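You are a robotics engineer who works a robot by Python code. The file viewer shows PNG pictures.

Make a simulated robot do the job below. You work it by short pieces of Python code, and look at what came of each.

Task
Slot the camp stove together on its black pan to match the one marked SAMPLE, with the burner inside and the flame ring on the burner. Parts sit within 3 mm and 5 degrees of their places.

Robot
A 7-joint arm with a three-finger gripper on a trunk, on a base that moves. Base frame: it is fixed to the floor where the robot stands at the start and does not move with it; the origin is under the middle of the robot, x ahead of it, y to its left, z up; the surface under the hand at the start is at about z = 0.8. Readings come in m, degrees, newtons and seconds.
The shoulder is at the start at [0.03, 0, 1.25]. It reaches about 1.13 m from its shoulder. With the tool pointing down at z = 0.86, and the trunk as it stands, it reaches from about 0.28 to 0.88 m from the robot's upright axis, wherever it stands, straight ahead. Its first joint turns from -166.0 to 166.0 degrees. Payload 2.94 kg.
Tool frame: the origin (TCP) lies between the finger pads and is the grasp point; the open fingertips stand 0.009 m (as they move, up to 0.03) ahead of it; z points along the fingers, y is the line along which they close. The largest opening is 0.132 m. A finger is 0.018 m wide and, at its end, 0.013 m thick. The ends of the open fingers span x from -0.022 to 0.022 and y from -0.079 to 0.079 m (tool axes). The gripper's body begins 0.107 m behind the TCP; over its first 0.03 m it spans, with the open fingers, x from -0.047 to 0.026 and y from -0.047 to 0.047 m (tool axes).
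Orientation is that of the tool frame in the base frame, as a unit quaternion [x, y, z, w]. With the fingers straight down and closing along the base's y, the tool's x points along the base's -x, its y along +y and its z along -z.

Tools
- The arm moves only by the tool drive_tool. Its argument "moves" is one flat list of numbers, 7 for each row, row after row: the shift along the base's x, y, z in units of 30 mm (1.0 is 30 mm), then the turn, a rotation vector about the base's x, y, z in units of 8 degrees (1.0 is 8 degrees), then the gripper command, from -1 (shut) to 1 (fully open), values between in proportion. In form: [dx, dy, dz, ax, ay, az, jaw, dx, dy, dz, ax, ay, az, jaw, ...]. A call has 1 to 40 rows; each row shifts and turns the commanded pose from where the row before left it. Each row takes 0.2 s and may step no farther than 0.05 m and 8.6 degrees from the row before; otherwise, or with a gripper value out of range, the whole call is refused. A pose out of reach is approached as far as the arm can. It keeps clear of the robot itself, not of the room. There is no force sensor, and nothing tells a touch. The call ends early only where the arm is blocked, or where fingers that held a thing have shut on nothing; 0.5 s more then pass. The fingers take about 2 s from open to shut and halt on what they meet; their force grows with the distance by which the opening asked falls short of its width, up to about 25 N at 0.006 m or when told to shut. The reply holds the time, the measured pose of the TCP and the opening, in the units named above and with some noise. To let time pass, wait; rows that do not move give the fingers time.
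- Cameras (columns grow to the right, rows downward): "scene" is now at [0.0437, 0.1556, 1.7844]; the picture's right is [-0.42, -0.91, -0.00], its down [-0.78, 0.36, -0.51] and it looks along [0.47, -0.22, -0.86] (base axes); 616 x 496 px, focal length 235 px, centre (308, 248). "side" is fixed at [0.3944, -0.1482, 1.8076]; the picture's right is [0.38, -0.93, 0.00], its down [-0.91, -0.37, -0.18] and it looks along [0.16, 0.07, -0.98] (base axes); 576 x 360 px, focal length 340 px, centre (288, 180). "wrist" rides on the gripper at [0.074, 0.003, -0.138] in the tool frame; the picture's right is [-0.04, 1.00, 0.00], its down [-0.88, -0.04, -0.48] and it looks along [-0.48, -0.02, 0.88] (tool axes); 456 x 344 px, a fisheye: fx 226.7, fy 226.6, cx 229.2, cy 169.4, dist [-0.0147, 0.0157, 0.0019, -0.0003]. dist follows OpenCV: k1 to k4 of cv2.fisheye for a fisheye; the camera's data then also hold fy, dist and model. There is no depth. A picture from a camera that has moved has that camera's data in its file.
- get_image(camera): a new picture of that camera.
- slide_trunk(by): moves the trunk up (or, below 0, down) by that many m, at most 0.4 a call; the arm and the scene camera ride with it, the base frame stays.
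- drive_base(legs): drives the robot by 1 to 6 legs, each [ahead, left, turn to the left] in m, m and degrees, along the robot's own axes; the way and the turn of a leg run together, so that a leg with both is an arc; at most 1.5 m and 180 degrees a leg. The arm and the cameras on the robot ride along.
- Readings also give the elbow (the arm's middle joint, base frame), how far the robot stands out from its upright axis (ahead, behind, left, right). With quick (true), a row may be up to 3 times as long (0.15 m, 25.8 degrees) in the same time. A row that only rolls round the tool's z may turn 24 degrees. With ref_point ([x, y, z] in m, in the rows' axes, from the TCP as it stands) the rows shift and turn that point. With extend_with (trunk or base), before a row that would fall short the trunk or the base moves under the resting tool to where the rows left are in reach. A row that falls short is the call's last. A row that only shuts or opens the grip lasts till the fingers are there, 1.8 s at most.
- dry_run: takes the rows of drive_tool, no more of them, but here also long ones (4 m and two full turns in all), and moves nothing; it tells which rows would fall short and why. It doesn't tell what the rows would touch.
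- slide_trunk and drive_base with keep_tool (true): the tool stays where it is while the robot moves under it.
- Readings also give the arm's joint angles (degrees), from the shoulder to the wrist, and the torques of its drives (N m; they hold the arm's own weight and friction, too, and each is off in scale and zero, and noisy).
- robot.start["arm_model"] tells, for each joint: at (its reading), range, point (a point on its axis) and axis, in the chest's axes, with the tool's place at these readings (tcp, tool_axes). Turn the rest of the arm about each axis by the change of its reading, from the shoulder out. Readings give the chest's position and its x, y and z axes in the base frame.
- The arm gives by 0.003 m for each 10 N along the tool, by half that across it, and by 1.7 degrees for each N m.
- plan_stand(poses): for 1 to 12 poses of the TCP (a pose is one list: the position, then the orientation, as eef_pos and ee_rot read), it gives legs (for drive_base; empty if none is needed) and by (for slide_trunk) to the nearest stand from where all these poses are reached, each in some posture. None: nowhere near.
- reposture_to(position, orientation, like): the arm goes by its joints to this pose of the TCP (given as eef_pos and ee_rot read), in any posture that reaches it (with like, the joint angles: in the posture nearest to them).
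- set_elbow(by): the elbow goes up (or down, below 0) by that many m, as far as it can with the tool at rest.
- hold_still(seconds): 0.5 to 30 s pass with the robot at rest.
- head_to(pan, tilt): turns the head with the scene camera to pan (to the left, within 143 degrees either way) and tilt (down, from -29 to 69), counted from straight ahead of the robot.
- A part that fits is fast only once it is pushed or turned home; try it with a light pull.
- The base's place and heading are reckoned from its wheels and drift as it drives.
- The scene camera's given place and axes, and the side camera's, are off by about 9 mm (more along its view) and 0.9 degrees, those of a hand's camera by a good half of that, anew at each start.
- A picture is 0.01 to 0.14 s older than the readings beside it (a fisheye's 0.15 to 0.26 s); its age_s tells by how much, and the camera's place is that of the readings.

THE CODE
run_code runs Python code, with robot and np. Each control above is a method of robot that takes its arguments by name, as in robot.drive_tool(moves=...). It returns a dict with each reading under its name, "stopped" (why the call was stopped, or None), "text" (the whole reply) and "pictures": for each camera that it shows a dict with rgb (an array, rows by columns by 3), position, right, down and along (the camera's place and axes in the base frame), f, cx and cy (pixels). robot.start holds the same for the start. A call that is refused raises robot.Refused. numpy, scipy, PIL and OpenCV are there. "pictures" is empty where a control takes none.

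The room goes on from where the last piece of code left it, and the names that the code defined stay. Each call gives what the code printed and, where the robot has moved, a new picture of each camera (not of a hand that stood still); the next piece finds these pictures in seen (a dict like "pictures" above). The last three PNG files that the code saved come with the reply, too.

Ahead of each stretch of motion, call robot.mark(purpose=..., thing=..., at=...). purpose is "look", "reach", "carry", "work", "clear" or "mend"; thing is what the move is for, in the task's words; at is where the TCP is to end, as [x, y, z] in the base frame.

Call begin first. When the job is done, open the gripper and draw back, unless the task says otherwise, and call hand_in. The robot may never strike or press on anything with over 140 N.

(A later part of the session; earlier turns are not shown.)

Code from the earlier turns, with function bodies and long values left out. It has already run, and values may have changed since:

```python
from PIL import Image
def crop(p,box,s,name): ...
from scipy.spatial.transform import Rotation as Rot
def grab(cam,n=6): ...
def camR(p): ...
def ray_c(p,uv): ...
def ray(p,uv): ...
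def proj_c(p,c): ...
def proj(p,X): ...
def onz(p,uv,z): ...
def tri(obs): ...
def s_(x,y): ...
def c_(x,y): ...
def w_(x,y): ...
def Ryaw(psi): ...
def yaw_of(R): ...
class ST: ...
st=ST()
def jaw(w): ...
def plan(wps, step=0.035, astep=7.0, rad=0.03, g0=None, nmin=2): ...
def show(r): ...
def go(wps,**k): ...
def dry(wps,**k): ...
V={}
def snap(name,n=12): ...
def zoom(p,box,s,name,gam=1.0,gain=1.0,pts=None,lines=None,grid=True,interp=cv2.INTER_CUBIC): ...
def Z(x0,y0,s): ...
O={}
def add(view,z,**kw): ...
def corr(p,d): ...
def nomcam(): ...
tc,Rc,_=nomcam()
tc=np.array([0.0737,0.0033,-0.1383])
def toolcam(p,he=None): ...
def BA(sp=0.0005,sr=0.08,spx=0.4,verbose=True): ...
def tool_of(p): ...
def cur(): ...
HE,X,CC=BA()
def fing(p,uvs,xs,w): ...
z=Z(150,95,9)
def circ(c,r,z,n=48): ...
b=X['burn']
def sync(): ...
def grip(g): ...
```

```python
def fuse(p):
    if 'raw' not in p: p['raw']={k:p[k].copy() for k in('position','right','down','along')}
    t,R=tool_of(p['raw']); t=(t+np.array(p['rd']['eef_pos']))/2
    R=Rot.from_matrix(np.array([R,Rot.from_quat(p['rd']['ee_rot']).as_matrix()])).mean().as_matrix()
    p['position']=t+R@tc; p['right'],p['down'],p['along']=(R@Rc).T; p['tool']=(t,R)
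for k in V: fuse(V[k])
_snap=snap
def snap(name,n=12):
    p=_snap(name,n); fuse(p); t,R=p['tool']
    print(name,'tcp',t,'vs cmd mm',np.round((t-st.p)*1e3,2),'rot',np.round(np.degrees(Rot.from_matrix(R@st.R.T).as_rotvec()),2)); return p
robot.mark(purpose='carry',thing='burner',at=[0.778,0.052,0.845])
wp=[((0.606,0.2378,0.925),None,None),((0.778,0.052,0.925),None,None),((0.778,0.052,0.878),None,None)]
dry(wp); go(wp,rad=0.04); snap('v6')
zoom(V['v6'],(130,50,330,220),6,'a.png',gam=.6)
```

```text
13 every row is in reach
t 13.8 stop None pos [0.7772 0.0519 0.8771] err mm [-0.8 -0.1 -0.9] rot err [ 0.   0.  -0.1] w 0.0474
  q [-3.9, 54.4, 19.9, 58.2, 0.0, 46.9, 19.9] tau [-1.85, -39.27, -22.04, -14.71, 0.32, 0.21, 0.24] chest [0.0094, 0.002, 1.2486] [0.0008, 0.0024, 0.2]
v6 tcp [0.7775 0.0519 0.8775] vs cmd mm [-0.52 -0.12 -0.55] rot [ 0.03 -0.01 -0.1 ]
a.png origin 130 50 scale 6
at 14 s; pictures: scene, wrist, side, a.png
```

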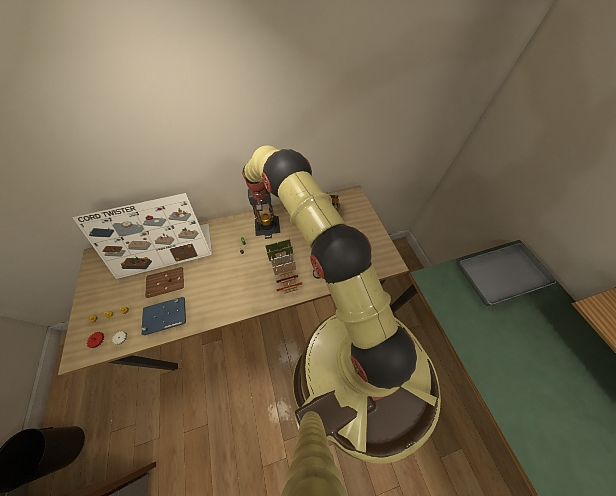

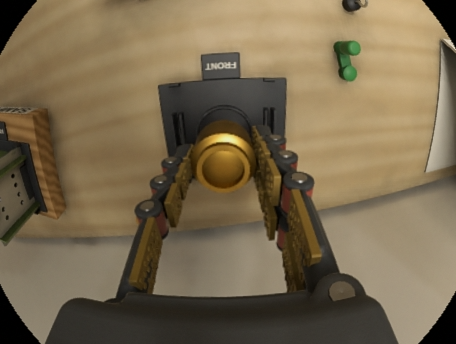

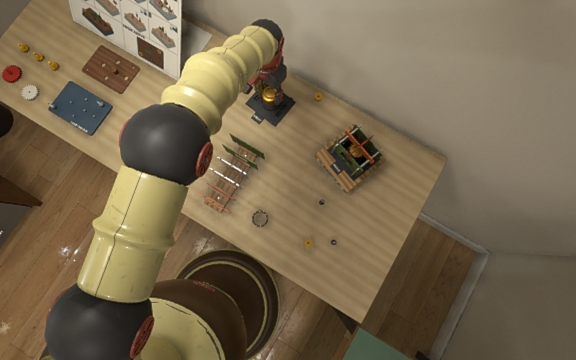

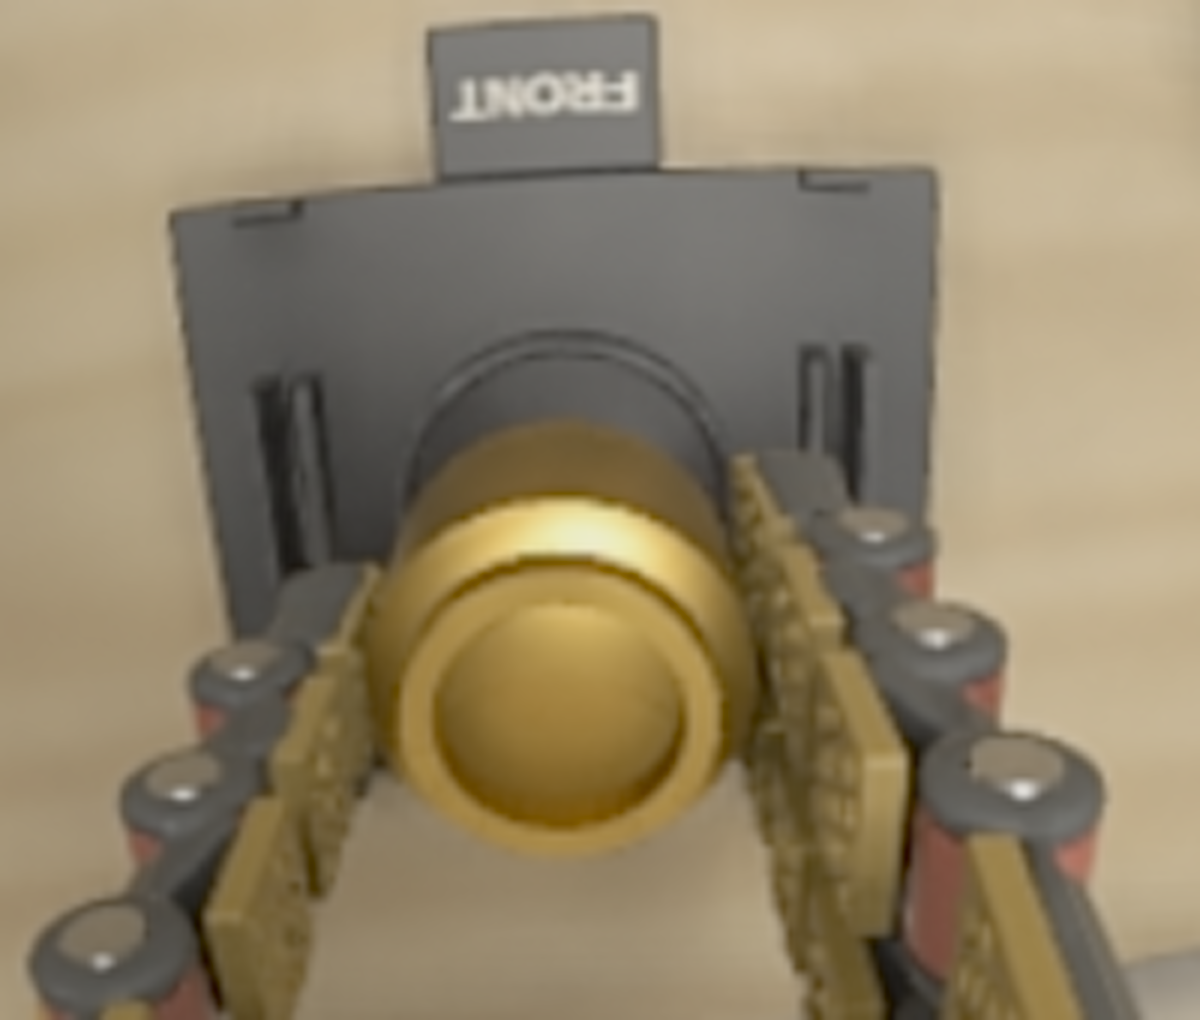

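```python
zoom(V['v6'],(150,45,300,165),9,'a.png',gam=.6)
im1=zoom(V['v6'],(320,0,380,90),9,None,gam=.7); im2=zoom(V['v4'],(200,195,260,285),9,None,gam=.7)
Image.fromarray(np.hstack([im1,im2])).save('b.png')
zoom(V['v4'],(0,10,125,265),5,'c.png',gam=.7)
```

```text
a.png origin 150 45 scale 9
c.png origin 0 10 scale 5
at 14 s; pictures: a.png, b.png, c.png
```

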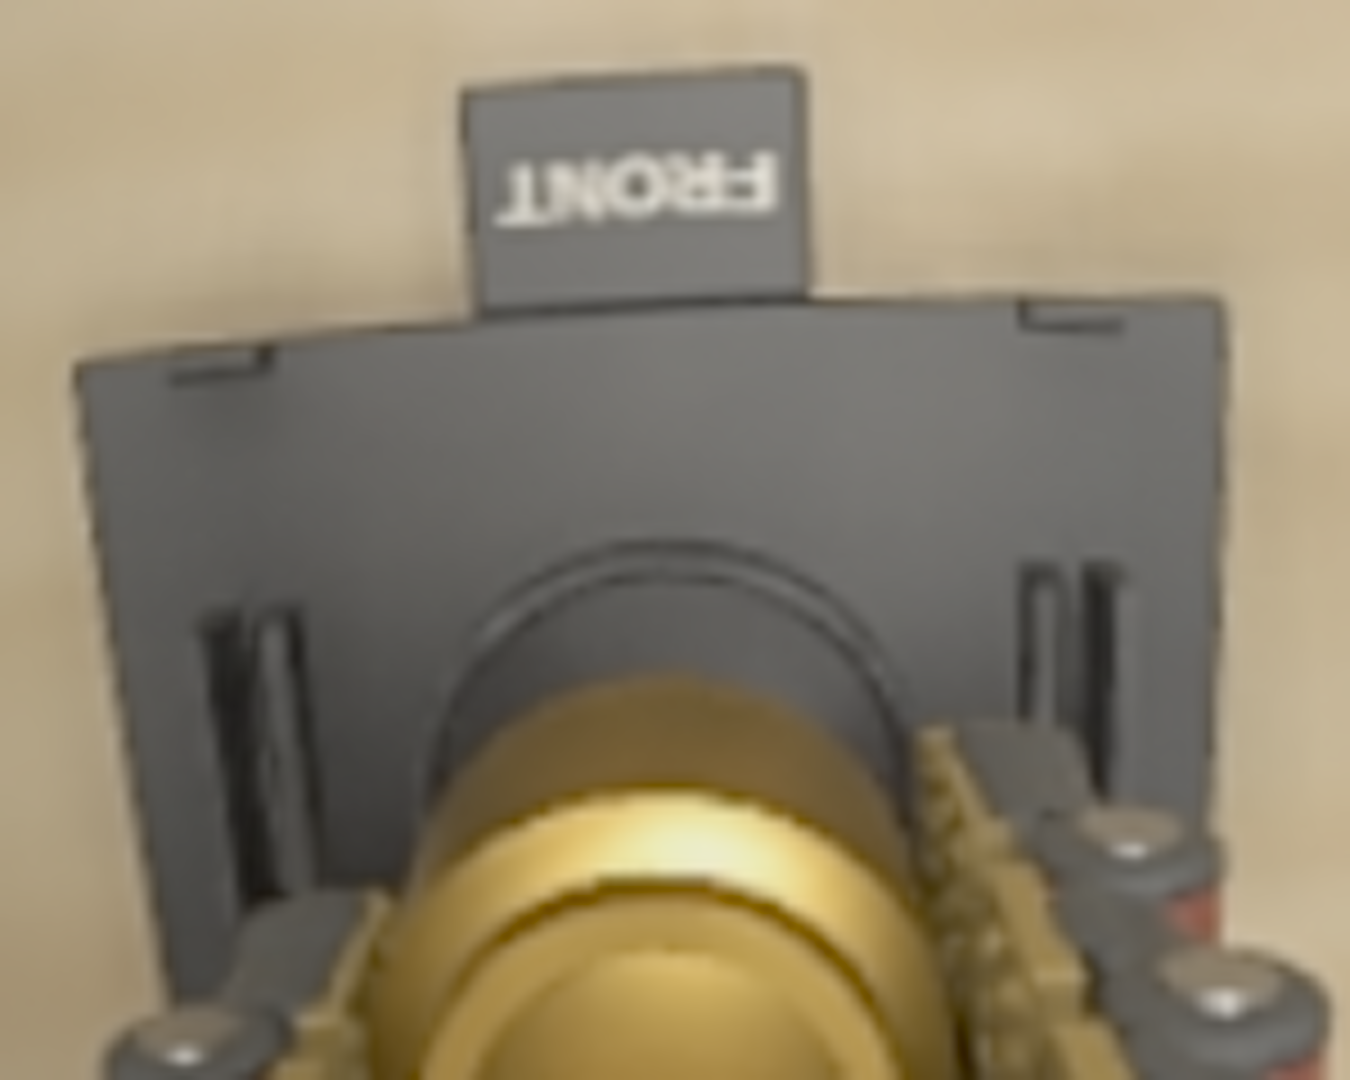

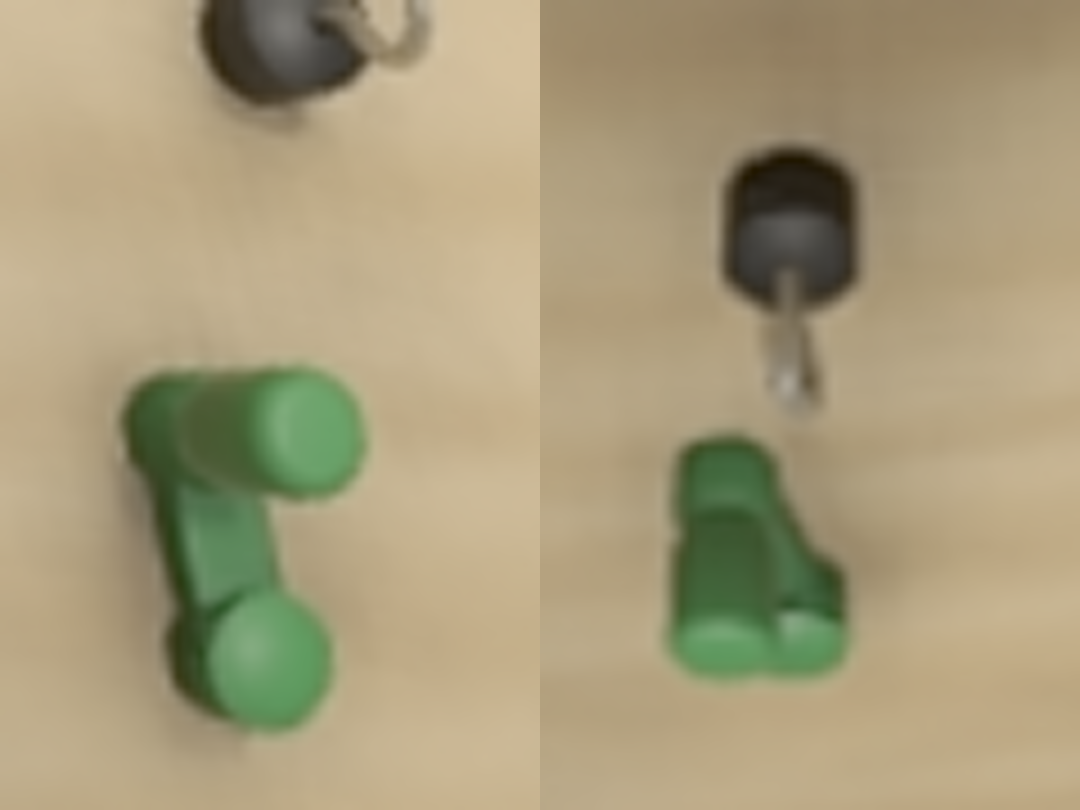

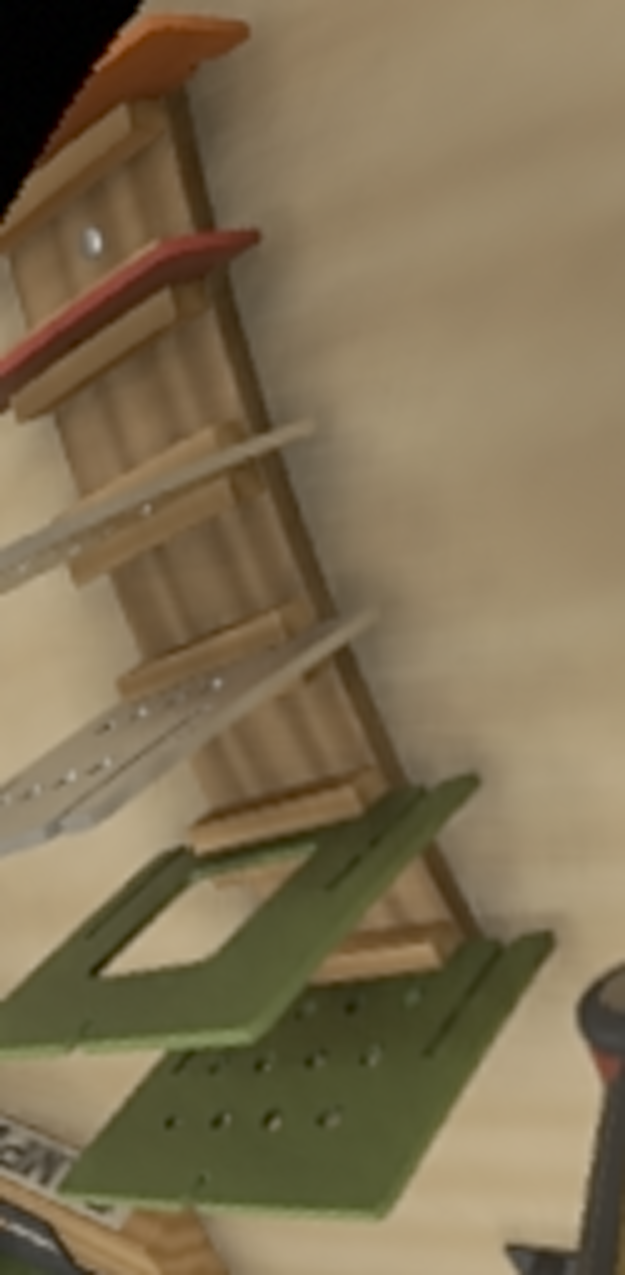

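```python
add('v6',Z(150,45,9),pFR=(73,363),pFL=(1226,297),tabR=(459,89),tabL=(804,66))
add('v6',Z(320,0,9),gp2=(312,432),gp1=(271,662))
add('v4',Z(200-60,195,9),gp2=(722,648),gp1=(797,646))
add('v4',Z(0,10,5),screwN=(92,241),g1L=(256,1037),g2L=(383,1213),g2R=(62,1193),s2L=(92,820),rdL=(178,243),orL=(152,20))
add('v4',Z(130,90,6),burn=(566,470))
O['gp1'].pop('v0',0); O['gp2'].pop('v0',0)
HE,X,CC=BA(sp=0.0004,sr=0.06)
Pc=np.mean([X[k] for k in('pFR','pFL','pBR','pBL')],0)
ax=(X['pBR']+X['pBL']-X['pFR']-X['pFL'])/2; ay=(X['pFL']+X['pBL']-X['pFR']-X['pBR'])/2
print(Pc,np.linalg.norm(ax),np.linalg.norm(ay),np.degrees(np.arctan2(ax[1],ax[0])),np.degrees(np.arctan2(ay[1],ay[0]))-90)
```

```text
he mm [ 3.8411 -2.848   0.9295] +- [0.3448 0.4837 0.7382] deg [-0.3649  0.2141  0.3249] +- [0.1198 0.0789 0.0681] dz tip -2.0010816462925683e-05
finger res [[-0.0, -0.4], [-0.0, -0.4], [0.2, 0.4], [-0.6, 0.2], [0.1, 0.4], [0.2, -0.3]]
side [ 9.92 -0.61 -9.73] [-0.04  0.37 -0.43]
v0 [ 0.13 -0.1  -0.12] [-0.01  0.02 -0.  ]
v1 [-0.47 -0.07 -0.18] [ 0.03 -0.01 -0.2 ]
v2 [1.7  0.31 1.23] [-0.02  0.11  0.08]
v3 [-0.68 -0.25 -0.32] [ 0.02 -0.09 -0.03]
v4 [ 0.12 -0.18 -0.11] [ 0.   -0.02  0.05]
v6 [0.01 0.38 0.07] [-0.03  0.    0.  ]
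gear1 [ 0.4177 -0.22    0.8112] [0.7 0.7 1.2] {'v0': 0.1, 'v1': 0.3, 'v2': 0.3, 'side': 0.1}
screwN [0.4378 0.0772 0.804 ] [0.6 0.7 1.1] {'v0': 0.0, 'side': 0.1, 'v3': 0.1, 'v4': 0.1}
hookA [ 0.5445 -0.2135  0.8037] [0.7 0.6 1.2] {'v0': 0.0, 'v1': 0.2, 'v2': 0.5, 'side': 0.1, 'v3': 0.3}
hookB [ 0.4475 -0.2887  0.8037] [0.7 0.7 1.3] {'v0': 0.1, 'v1': 0.3, 'v2': 0.3, 'side': 0.1}
gp1 [0.7519 0.1898 0.8066] [0.7 0.5 1.1] {'v1': 1.0, 'v2': 0.3, 'side': 0.3, 'v3': 0.5, 'v6': 0.1, 'v4': 0.4}
gp2 [0.7256 0.1899 0.8256] [0.6 0.5 1. ] {'v2': 0.4, 'v3': 0.2, 'v6': 0.1, 'v4': 0.2}
gear2 [ 0.8489 -0.0808  0.8124] [1.4 0.8 1.8] {'v0': 0.2, 'v2': 0.2, 'side': 0.1}
sFR [ 0.6353 -0.276   0.8295] [0.9 0.8 1.5] {'v0': 0.0, 'v1': 0.0}
stabR [ 0.6344 -0.2253  0.8276] [0.8 0.7 1.6] {'v0': 0.2, 'v1': 0.1}
stabL [ 0.6509 -0.1942  0.8297] [0.9 0.7 1.6] {'v0': 0.2, 'v1': 0.2}
cross [ 0.7131 -0.247   0.9249] [1.  0.8 1.4] {'v0': 0.6, 'v1': 0.3}
sorR [ 0.6843 -0.296   0.9246] [0.9 0.8 1.4] {'v0': 0.7, 'v1': 0.4}
sorL [ 0.7389 -0.1969  0.9242] [1.1 0.7 1.5] {'v0': 0.5, 'v1': 0.3}
sredB [ 0.7531 -0.2696  0.9248] [1.2 0.8 1.4] {'v0': 0.3, 'v1': 0.2}
sredF [ 0.6681 -0.223   0.9245] [0.8 0.7 1.4] {'v0': 0.7, 'v1': 0.4}
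sgFL [ 0.7064 -0.1801  0.9103] [1.  0.7 1.6] {'v0': 0.7, 'v1': 0.3}
sgBL [ 0.7688 -0.2141  0.9111] [1.3 0.8 1.6] {'v0': 0.2, 'v1': 0.1}
sgBR [ 0.7153 -0.3139  0.9095] [1.1 0.9 1.4] {'v0': 0.2, 'v1': 0.1}
sFL [ 0.6942 -0.1676  0.8288] [1.  0.7 1.9] {'v0': 0.5, 'v1': 0.3}
s1L [0.5018 0.1158 0.8839] [0.5 0.8 1.1] {'v0': 0.4, 'side': 0.7, 'v3': 0.2}
s1R [0.4876 0.0204 0.8837] [0.5 0.6 1. ] {'v0': 0.2, 'v2': 0.3, 'side': 0.2, 'v3': 0.2}
s2L [0.5393 0.1105 0.884 ] [0.4 0.5 0.9] {'v0': 0.4, 'v2': 0.2, 'side': 0.4, 'v3': 0.3, 'v4': 0.2}
s2R [0.5252 0.0149 0.8839] [0.5 0.6 1. ] {'v0': 0.2, 'v2': 0.2, 'side': 0.2, 'v3': 0.2}
g1L [0.5783 0.1137 0.8838] [0.5 0.5 0.9] {'v0': 0.4, 'v2': 0.3, 'side': 0.3, 'v3': 0.4, 'v4': 0.4}
g1R [0.5618 0.0012 0.8838] [0.5 0.6 1.1] {'v0': 0.6, 'v2': 0.1, 'v3': 0.3}
burn [0.605  0.2374 0.8376] [0.6 0.4 1.2] {'v0': 0.5, 'v2': 0.2, 'side': 0.3, 'v3': 0.1, 'v4': 0.3}
pFR [0.7092 0.0073 0.7989] [0.6 0.5 1.4] {'v1': 0.3, 'v2': 0.3, 'side': 0.1, 'v6': 0.1}
pFL [0.7433 0.1257 0.7978] [0.7 0.5 1.3] {'v1': 0.7, 'side': 0.4, 'v3': 0.3, 'v6': 0.3}
pBL [0.844  0.0969 0.7992] [1.1 0.7 1.5] {'v1': 0.1, 'side': 0.1, 'v3': 0.1}
pBR [ 0.8096 -0.022   0.8011] [1.5 0.7 2.2] {'v1': 0.1, 'v2': 0.2, 'side': 0.1}
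tabR [0.6974 0.0564 0.7983] [0.6 0.5 1.5] {'v1': 0.1, 'v2': 0.1, 'side': 0.2, 'v6': 0.0}
tabL [0.707  0.09   0.7992] [0.6 0.5 1.6] {'v1': 0.3, 'v2': 0.2, 'side': 0.4, 'v6': 0.2}
screwF [0.5877 0.0547 0.8068] [0.8 0.7 4.4] {'v2': 0.0, 'side': 0.0}
g2L [0.6159 0.1078 0.8829] [0.5 0.5 1. ] {'v2': 0.0, 'side': 0.0, 'v3': 0.3, 'v4': 0.2}
g2R [ 0.5999 -0.005   0.8826] [0.5 0.8 1.1] {'v2': 0.5, 'v3': 0.4, 'v4': 0.3}
orL [0.4274 0.1354 0.8293] [0.6 0.7 1.1] {'v3': 0.3, 'v0': 0.3, 'side': 0.4, 'v4': 0.2}
rdR [0.4498 0.0254 0.8287] [0.7 0.9 1.5] {'v3': 0.0, 'v2': 0.0}
rdL [0.464  0.1232 0.8278] [0.6 0.7 1.1] {'v3': 0.3, 'v0': 0.2, 'side': 0.4, 'v4': 0.2}
[0.7765 0.052  0.7992] 0.10466265125841318 0.12347676876323765 -16.105345281161775 -16.103177245119298
at 14 s; pictures: none, as the robot has not moved
```

```python
def Rz(a): return Rot.from_euler('z',a,degrees=True).as_matrix()
def seg(P,n=8,closed=False):
    P=np.array(P,float)
    if closed: P=np.vstack([P,P[:1]])
    return np.vstack([np.linspace(P[i],P[i+1],n) for i in range(len(P)-1)])
def boxl(x0,x1,y0,y1,z0,z1):
    c=[(x0,y0),(x1,y0),(x1,y1),(x0,y1)]
    return [seg([(x,y,z) for x,y in c],closed=True) for z in(z0,z1)]+[seg([(x,y,z0),(x,y,z1)]) for x,y in c]
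PAN=np.array([0.7765,0.052,0.7995]); PY=-16.1
def P2W(L): return np.atleast_2d(L)@Rz(PY).T+PAN
def W2P(W): return (np.atleast_2d(W)-PAN)@Rz(PY)
def panlines(yc=0.0448,h=0.008):
    L=[seg([(-.0522,-.0615,0),(.0522,-.0615,0),(.0522,.0615,0),(-.0522,.0615,0)],closed=True),circ((0,0),.0255,0),circ((0,0),.028,0)]
    for s in(-1,1):
        L.append(seg([(-.052,s*yc,0),(.052,s*yc,0)]))
    return L
for v,box,s,nm in(('v6',(150,65,300,165),9,'a.png'),('v1',(320,20,415,120),11,'b.png')):
    zoom(V[v],box,s,nm,gam=.6,gain=1.5,lines=[proj(CC[v],P2W(l)) for l in panlines()])
T=toolcam(V['v6'])
zt=0.8418-0.8376
zoom(V['v6'],(185,110,265,200),12,'c.png',gam=.7,lines=[proj(T,c) for c in(circ((0,0),.015,zt),circ((0,0),.0195,zt),circ((0,0),.024,zt+.009),circ((0,0),.024,zt+.041))])
```

```text
a.png origin 150 65 scale 9
b.png origin 320 20 scale 11
c.png origin 185 110 scale 12
at 14 s; pictures: a.png, b.png, c.png
```

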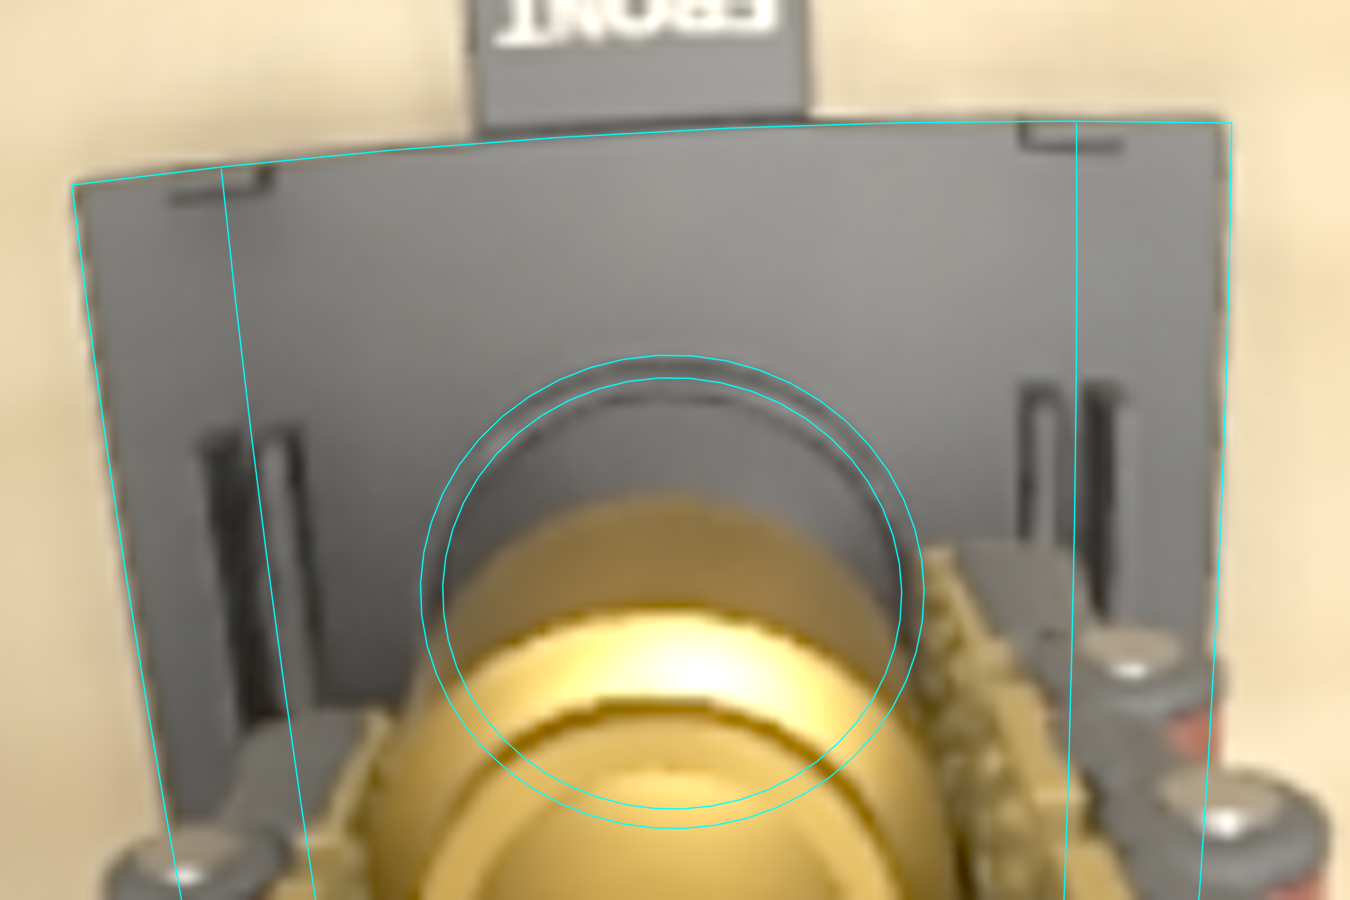

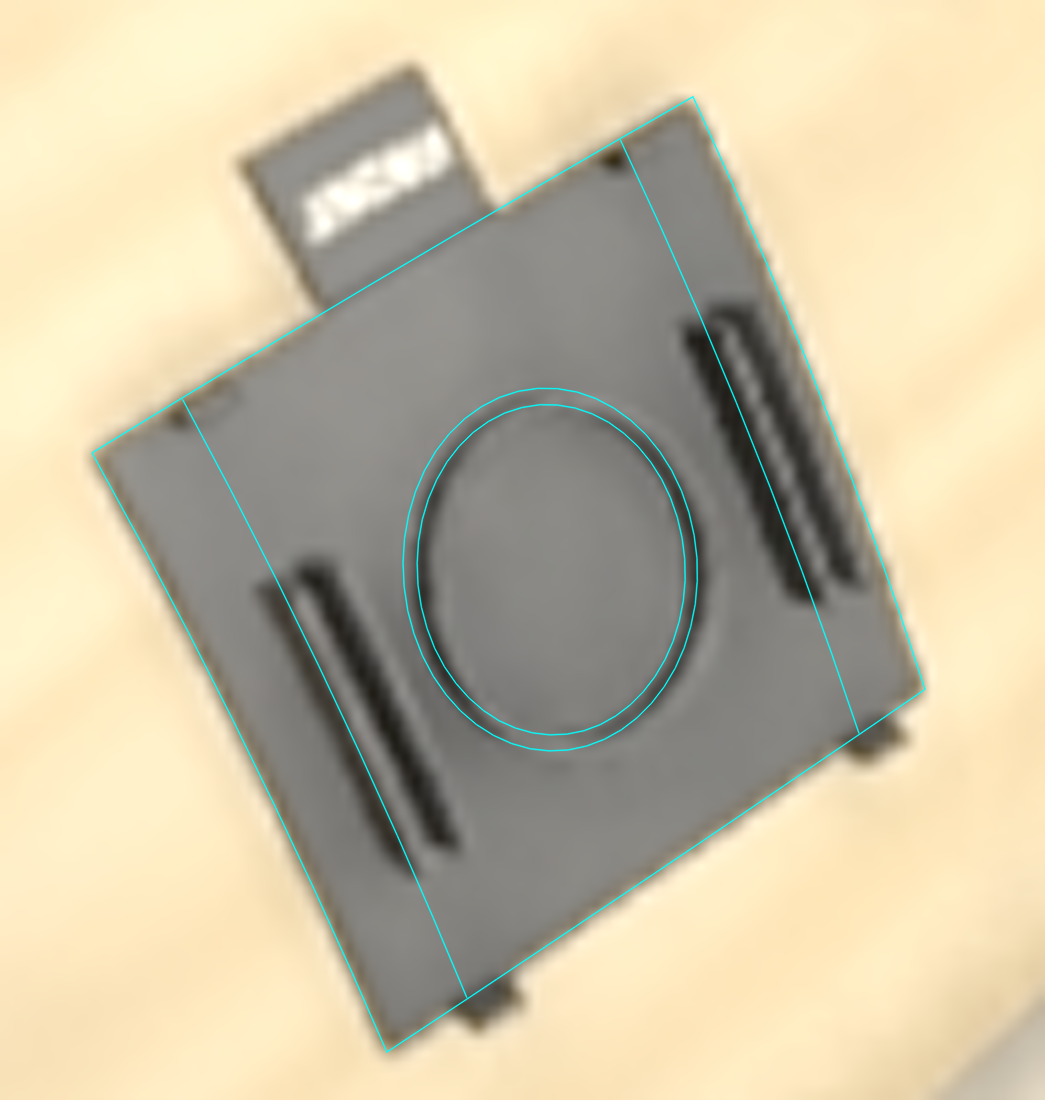

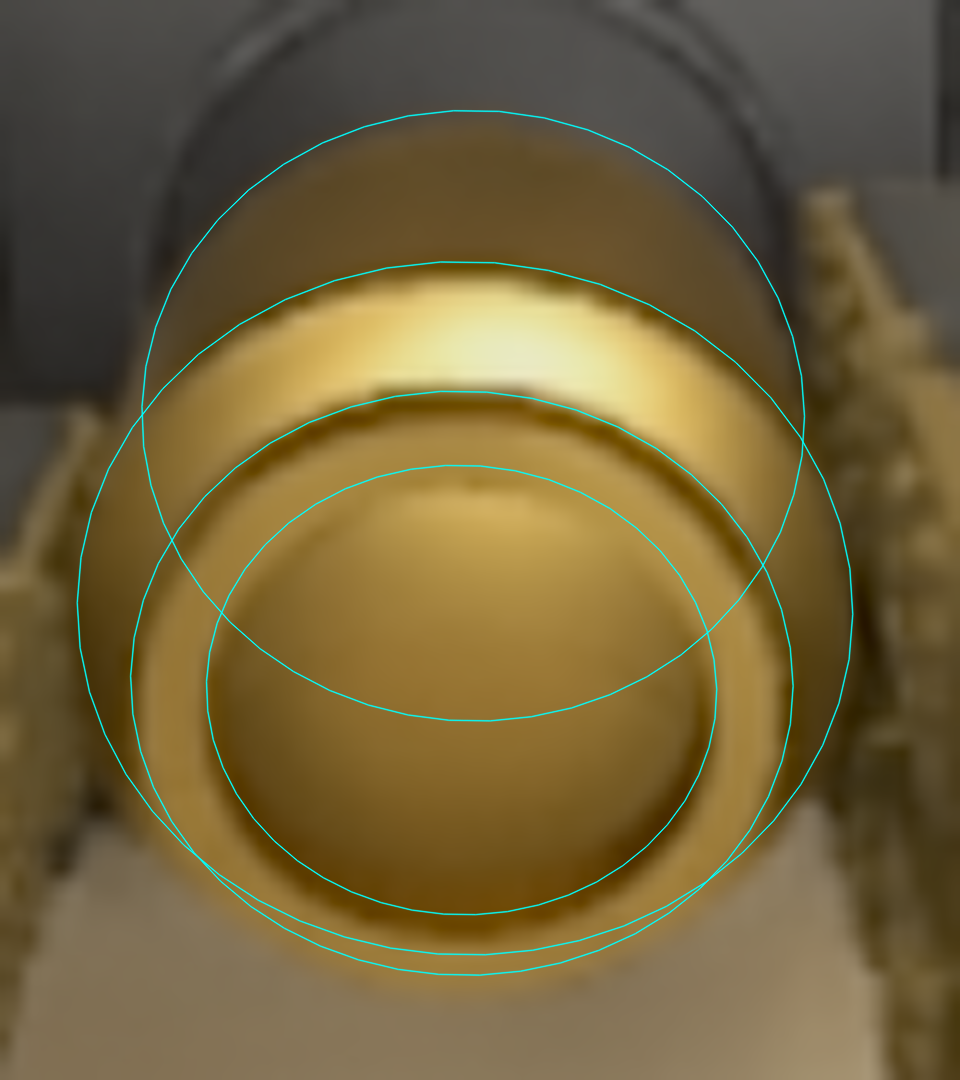

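```python
def go(wps,settle=1,**k):
    rows,end=plan(wps,**k)
    rows=np.vstack([rows]+[np.r_[np.zeros(6),rows[-1,6]]]*settle)
    assert len(rows)<=40,len(rows)
    r=robot.drive_tool(moves=[float(x) for x in rows.ravel()])
    st.p,st.R,st.g=end; st.r=r; st.log.append((st.p.copy(),st.R.copy(),st.g,{a:b for a,b in r.items() if a!='pictures'})); show(r)
    if r['stopped']: print(r['text'])
    return r
p=st.p+[-0.0019,0,0]
go([((p[0],p[1],0.856),None,None),((p[0],p[1],0.8452),None,None)],step=0.012); snap('v7')
c=corr(V['v7'],HE)
zoom(V['v7'],(135,60,315,200),7,'a.png',gam=.6,gain=1.2,lines=[proj(c,P2W(l)) for l in panlines()[:1]+panlines()[3:]])
```

```text
t 15.0 stop None pos [0.7755 0.0519 0.846 ] err mm [-0.6 -0.1  0.8] rot err [ 0.21 -0.15 -0.1 ] w 0.0474
  q [-3.8, 57.2, 20.3, 56.8, 0.3, 45.1, 19.6] tau [0.14, -37.9, -20.4, -13.0, -0.28, -0.03, 0.12] chest [0.0092, 0.0028, 1.25] [0.0008, 0.0024, 0.2]
v7 tcp [0.7755 0.0521 0.8459] vs cmd mm [-0.58  0.05  0.67] rot [ 0.19 -0.2  -0.06]
a.png origin 135 60 scale 7
at 15 s; pictures: scene, wrist, side, a.png
```

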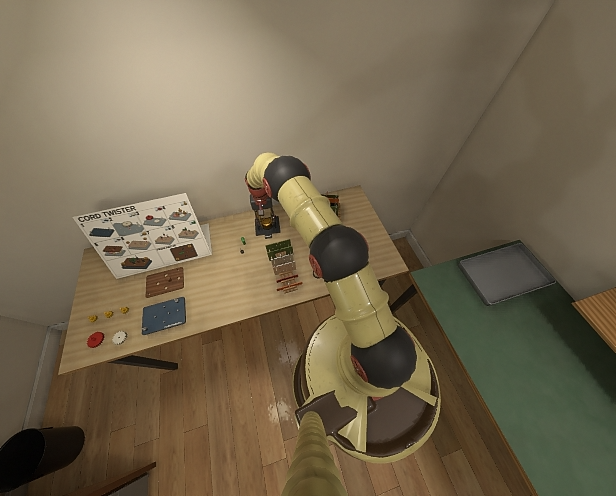

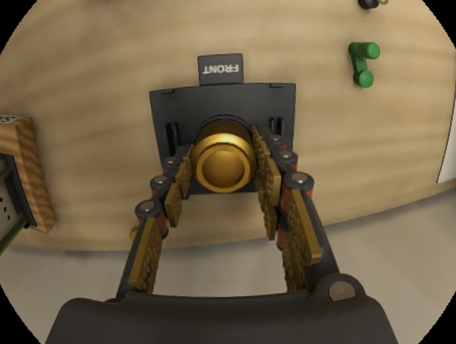

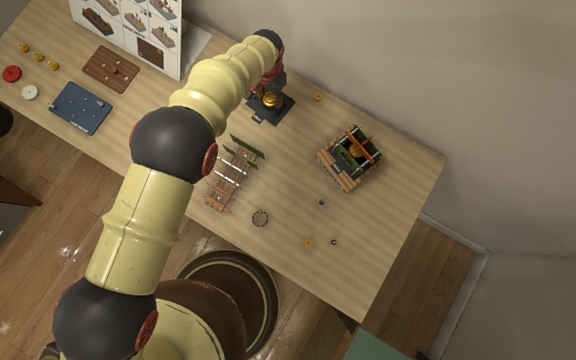

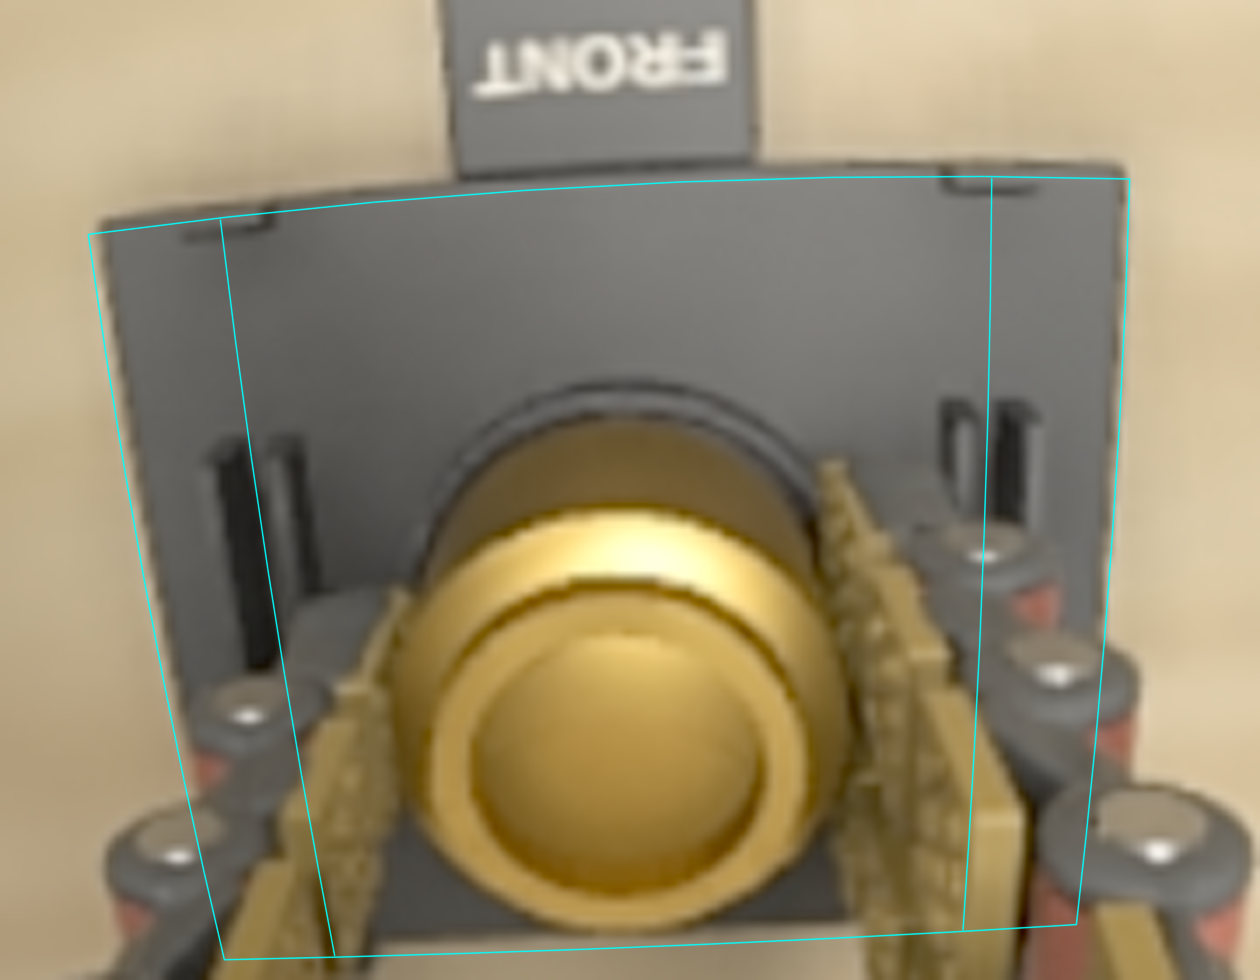

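```python
c=corr(V['v7'],HE)
zoom(V['v7'],(335,30,395,100),12,'a.png',gam=.7,pts=proj(c,[X['gp1'],X['gp2']]))
T=toolcam(V['v6'])
im=[zoom(V[v],(185,105,265,200),8,None,gam=.6,gain=1.3,lines=[proj(T,c) for c in(circ((-.001,0),.015,zt),circ((-.001,0),.024,zt+.041))]) for v in('v6','v7')]
Image.fromarray(np.hstack(im)).save('b.png')
```

```text
a.png origin 335 30 scale 12
at 15 s; pictures: a.png, b.png
```

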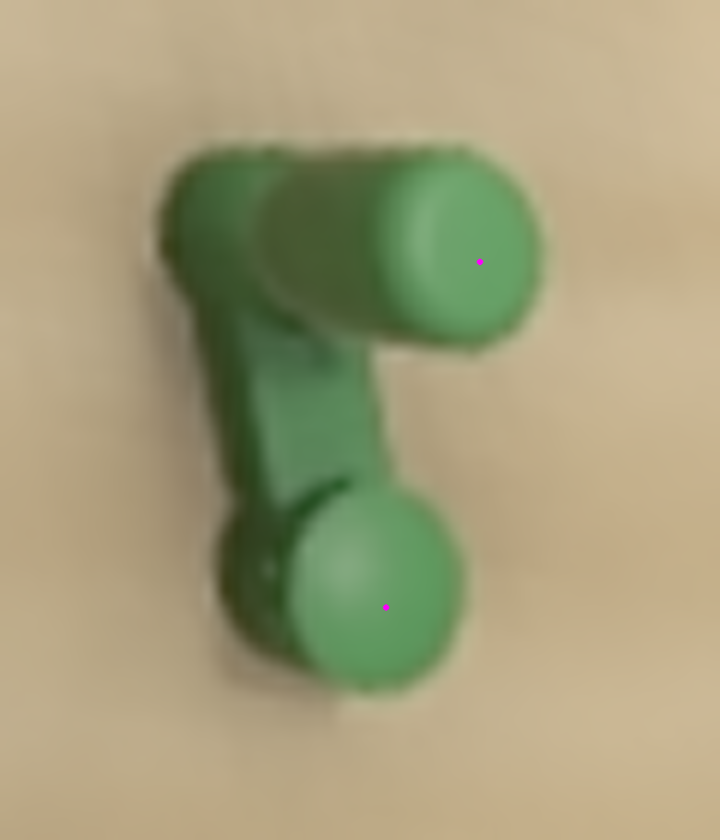

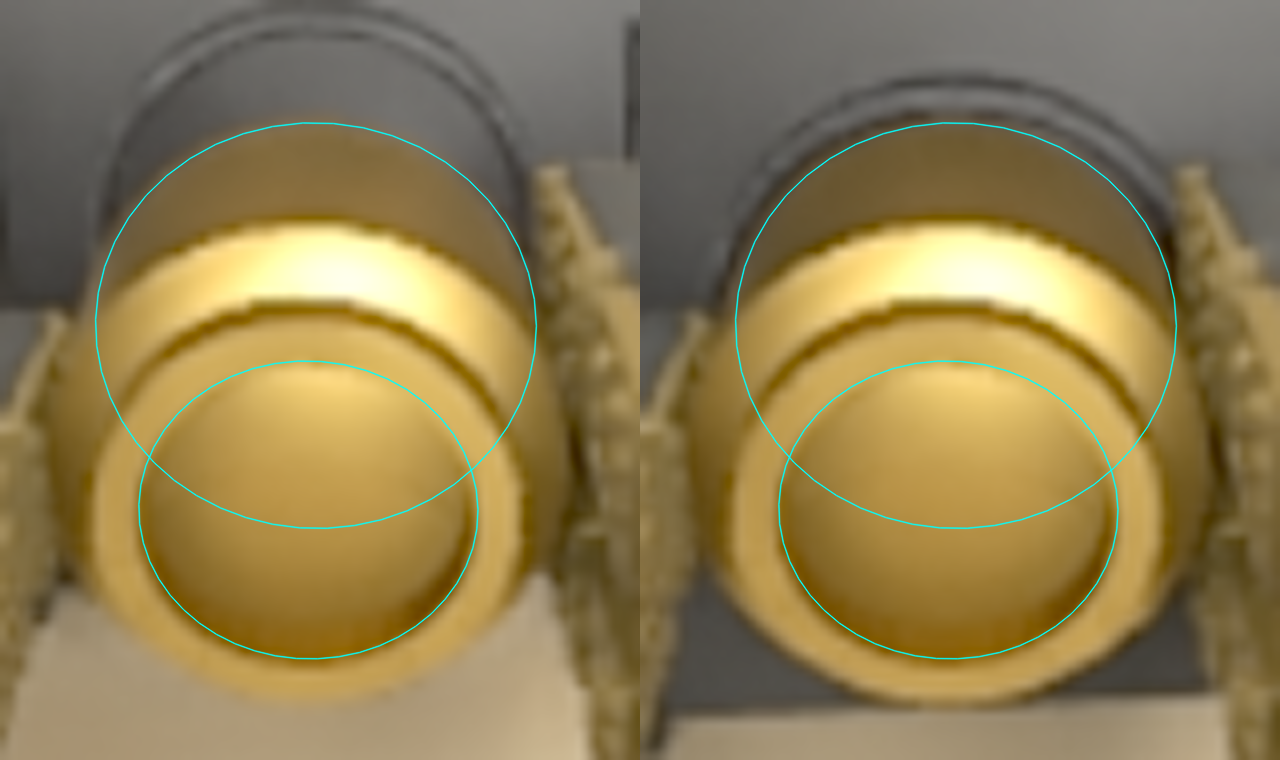

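```python
add('v7',Z(135,60,7),pFR=(99,221),pFL=(1126,163))
add('v7',Z(335,30,12),gp2=(468,249),gp1=(376,587))
zoom(V['v7'],(190,45,250,90),12,'a.png',gam=.7)
from scipy.ndimage import map_coordinates
def edge_search(p,uv,n,rng=2.5,sign=0,img=None):
    # sub-pixel edge along normal n; sign=+1: brighter toward +n
    a=p['avg'] if img is None else img
    t=np.arange(-rng-1,rng+1.01,0.1); out=[];wt=[]
    tang=np.c_[-n[:,1],n[:,0]]
    q=uv[:,None,None,:]+t[None,:,None,None]*n[:,None,None,:]+np.array([-.7,0,.7])[None,None,:,None]*tang[:,None,None,:]
    pr=np.stack([map_coordinates(a[...,k],[q[...,1],q[...,0]],order=3,mode='nearest').mean(2) for k in range(a.shape[2])],-1)
    g=pr[:,10:]-pr[:,:-10]; tt=t[5:-5]
    m=np.linalg.norm(g,axis=2) if np.all(sign==0) else g.sum(2)*np.reshape(sign,(-1,1))/1.73
    i=m.argmax(1); ok=(i>0)&(i<len(tt)-1)
    return tt[i],m.max(1)*ok
def pan_edges(spec):
    P=[];D=[]
    for side,a,b in spec:
        for u in np.arange(a,b,0.002):
            hx,hy=PH
            if side=='F': P.append((-hx,u,0));D.append((-1,0,0))
            if side=='B': P.append((hx,u,0));D.append((1,0,0))
            if side=='L': P.append((u,hy,0));D.append((0,1,0))
            if side=='R': P.append((u,-hy,0));D.append((0,-1,0))
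    return np.array(P),np.array(D,float)
PH=(.0522,.0615)
def pan_resid(c,p,spec):
    for sp in spec:
        P,D=pan_edges([sp]); uv=proj(c,P2W(P)); tg=proj(c,P2W(P+np.cross([0,0,1],D)*1e-3))-uv; tg/=np.linalg.norm(tg,axis=1)[:,None]
        n=np.c_[-tg[:,1],tg[:,0]]; d=proj(c,P2W(P+D*1e-3))-uv; k=(n*d).sum(1); n*=np.sign(k)[:,None]
        e,w=edge_search(p,uv,n,3,1); print(sp,'outward mm',np.round(np.median(e/abs(k)),2),'slope',np.round(np.polyfit(np.arange(len(e))*2,e/abs(k),1)[0]*57.3,2),'sd',np.round(np.std(e/abs(k)),2))
for v,spec in(('v1',[('F',.022,.058),('F',-.058,-.022),('B',-.035,.035),('L',-.048,.048),('R',-.048,.048)]),('v6',[('F',.022,.058),('F',-.058,-.022),('L',-.048,-.005),('R',-.048,.015)])):
    print(v); pan_resid(CC[v],V[v],spec)
print('v7'); pan_resid(corr(V['v7'],HE),V['v7'],[('F',.022,.058),('F',-.058,-.022),('L',-.048,-.005),('R',-.048,.005),('B',.012,.028),('B',-.028,-.014)])
```

```text
a.png origin 190 45 scale 12
v1
('F', 0.022, 0.058) outward mm 0.33 slope -0.11 sd 0.18
('F', -0.058, -0.022) outward mm 0.32 slope 0.16 sd 0.13
('B', -0.035, 0.035) outward mm 1.19 slope -0.13 sd 0.19
('L', -0.048, 0.048) outward mm 0.23 slope 0.1 sd 0.19
('R', -0.048, 0.048) outward mm 0.75 slope -0.04 sd 0.1
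v6
('F', 0.022, 0.058) outward mm 0.72 slope 0.16 sd 0.2
('F', -0.058, -0.022) outward mm 0.69 slope 0.21 sd 0.22
('L', -0.048, -0.005) outward mm -0.1 slope -0.41 sd 0.25
('R', -0.048, 0.015) outward mm 0.32 slope 0.13 sd 0.16
v7
('F', 0.022, 0.058) outward mm 2.01 slope 0.02 sd 0.08
('F', -0.058, -0.022) outward mm 1.91 slope 0.17 sd 0.15
('L', -0.048, -0.005) outward mm -0.27 slope 0.17 sd 0.17
('R', -0.048, 0.005) outward mm -1.14 slope 0.02 sd 0.12
('B', 0.012, 0.028) outward mm -2.55 slope 1.43 sd 0.13
('B', -0.028, -0.014) outward mm -1.83 slope -3.82 sd 0.28
at 15 s; pictures: a.png
```

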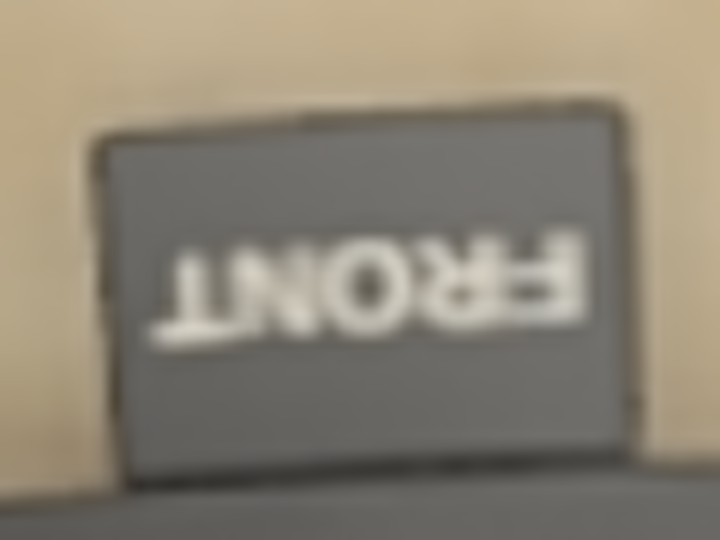

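```python
for k in O: O[k].pop('v7',0)
def hold(t=0.5):
    st.r=robot.hold_still(seconds=t); show(st.r)
hold(); snap('v7')
pan_resid(corr(V['v7'],HE),V['v7'],[('F',.022,.058),('F',-.058,-.022),('L',-.048,-.005),('R',-.048,.005),('B',.012,.028),('B',-.028,-.014)])
c=corr(V['v7'],HE)
zoom(V['v7'],(135,45,315,200),7,'a.png',gam=.6,gain=1.2)
zoom(V['v7'],(335,30,395,100),12,'b.png',gam=.7,pts=proj(c,[X['gp1'],X['gp2']]))
```

```text
t 15.5 stop None pos [0.7755 0.0518 0.846 ] err mm [-0.6 -0.2  0.8] rot err [ 0.21 -0.15 -0.1 ] w 0.0474
  q [-3.8, 57.2, 20.4, 56.8, 0.3, 45.1, 19.6] tau [0.68, -37.16, -20.25, -13.41, -0.33, 0.23, 0.13] chest [0.009, 0.0028, 1.25] [0.0008, 0.0024, 0.2]
v7 tcp [0.7755 0.052  0.8459] vs cmd mm [-0.62 -0.03  0.66] rot [ 0.18 -0.23 -0.07]
('F', 0.022, 0.058) outward mm 1.49 slope 0.45 sd 0.2
('F', -0.058, -0.022) outward mm 1.31 slope -0.21 sd 0.15
('L', -0.048, -0.005) outward mm 0.91 slope -0.06 sd 0.15
('R', -0.048, 0.005) outward mm 0.47 slope -0.06 sd 0.13
('B', 0.012, 0.028) outward mm 0.67 slope 2.37 sd 0.19
('B', -0.028, -0.014) outward mm 0.37 slope -3.51 sd 0.31
a.png origin 135 45 scale 7
b.png origin 335 30 scale 12
at 16 s; pictures: scene, wrist, side, a.png, b.png
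```

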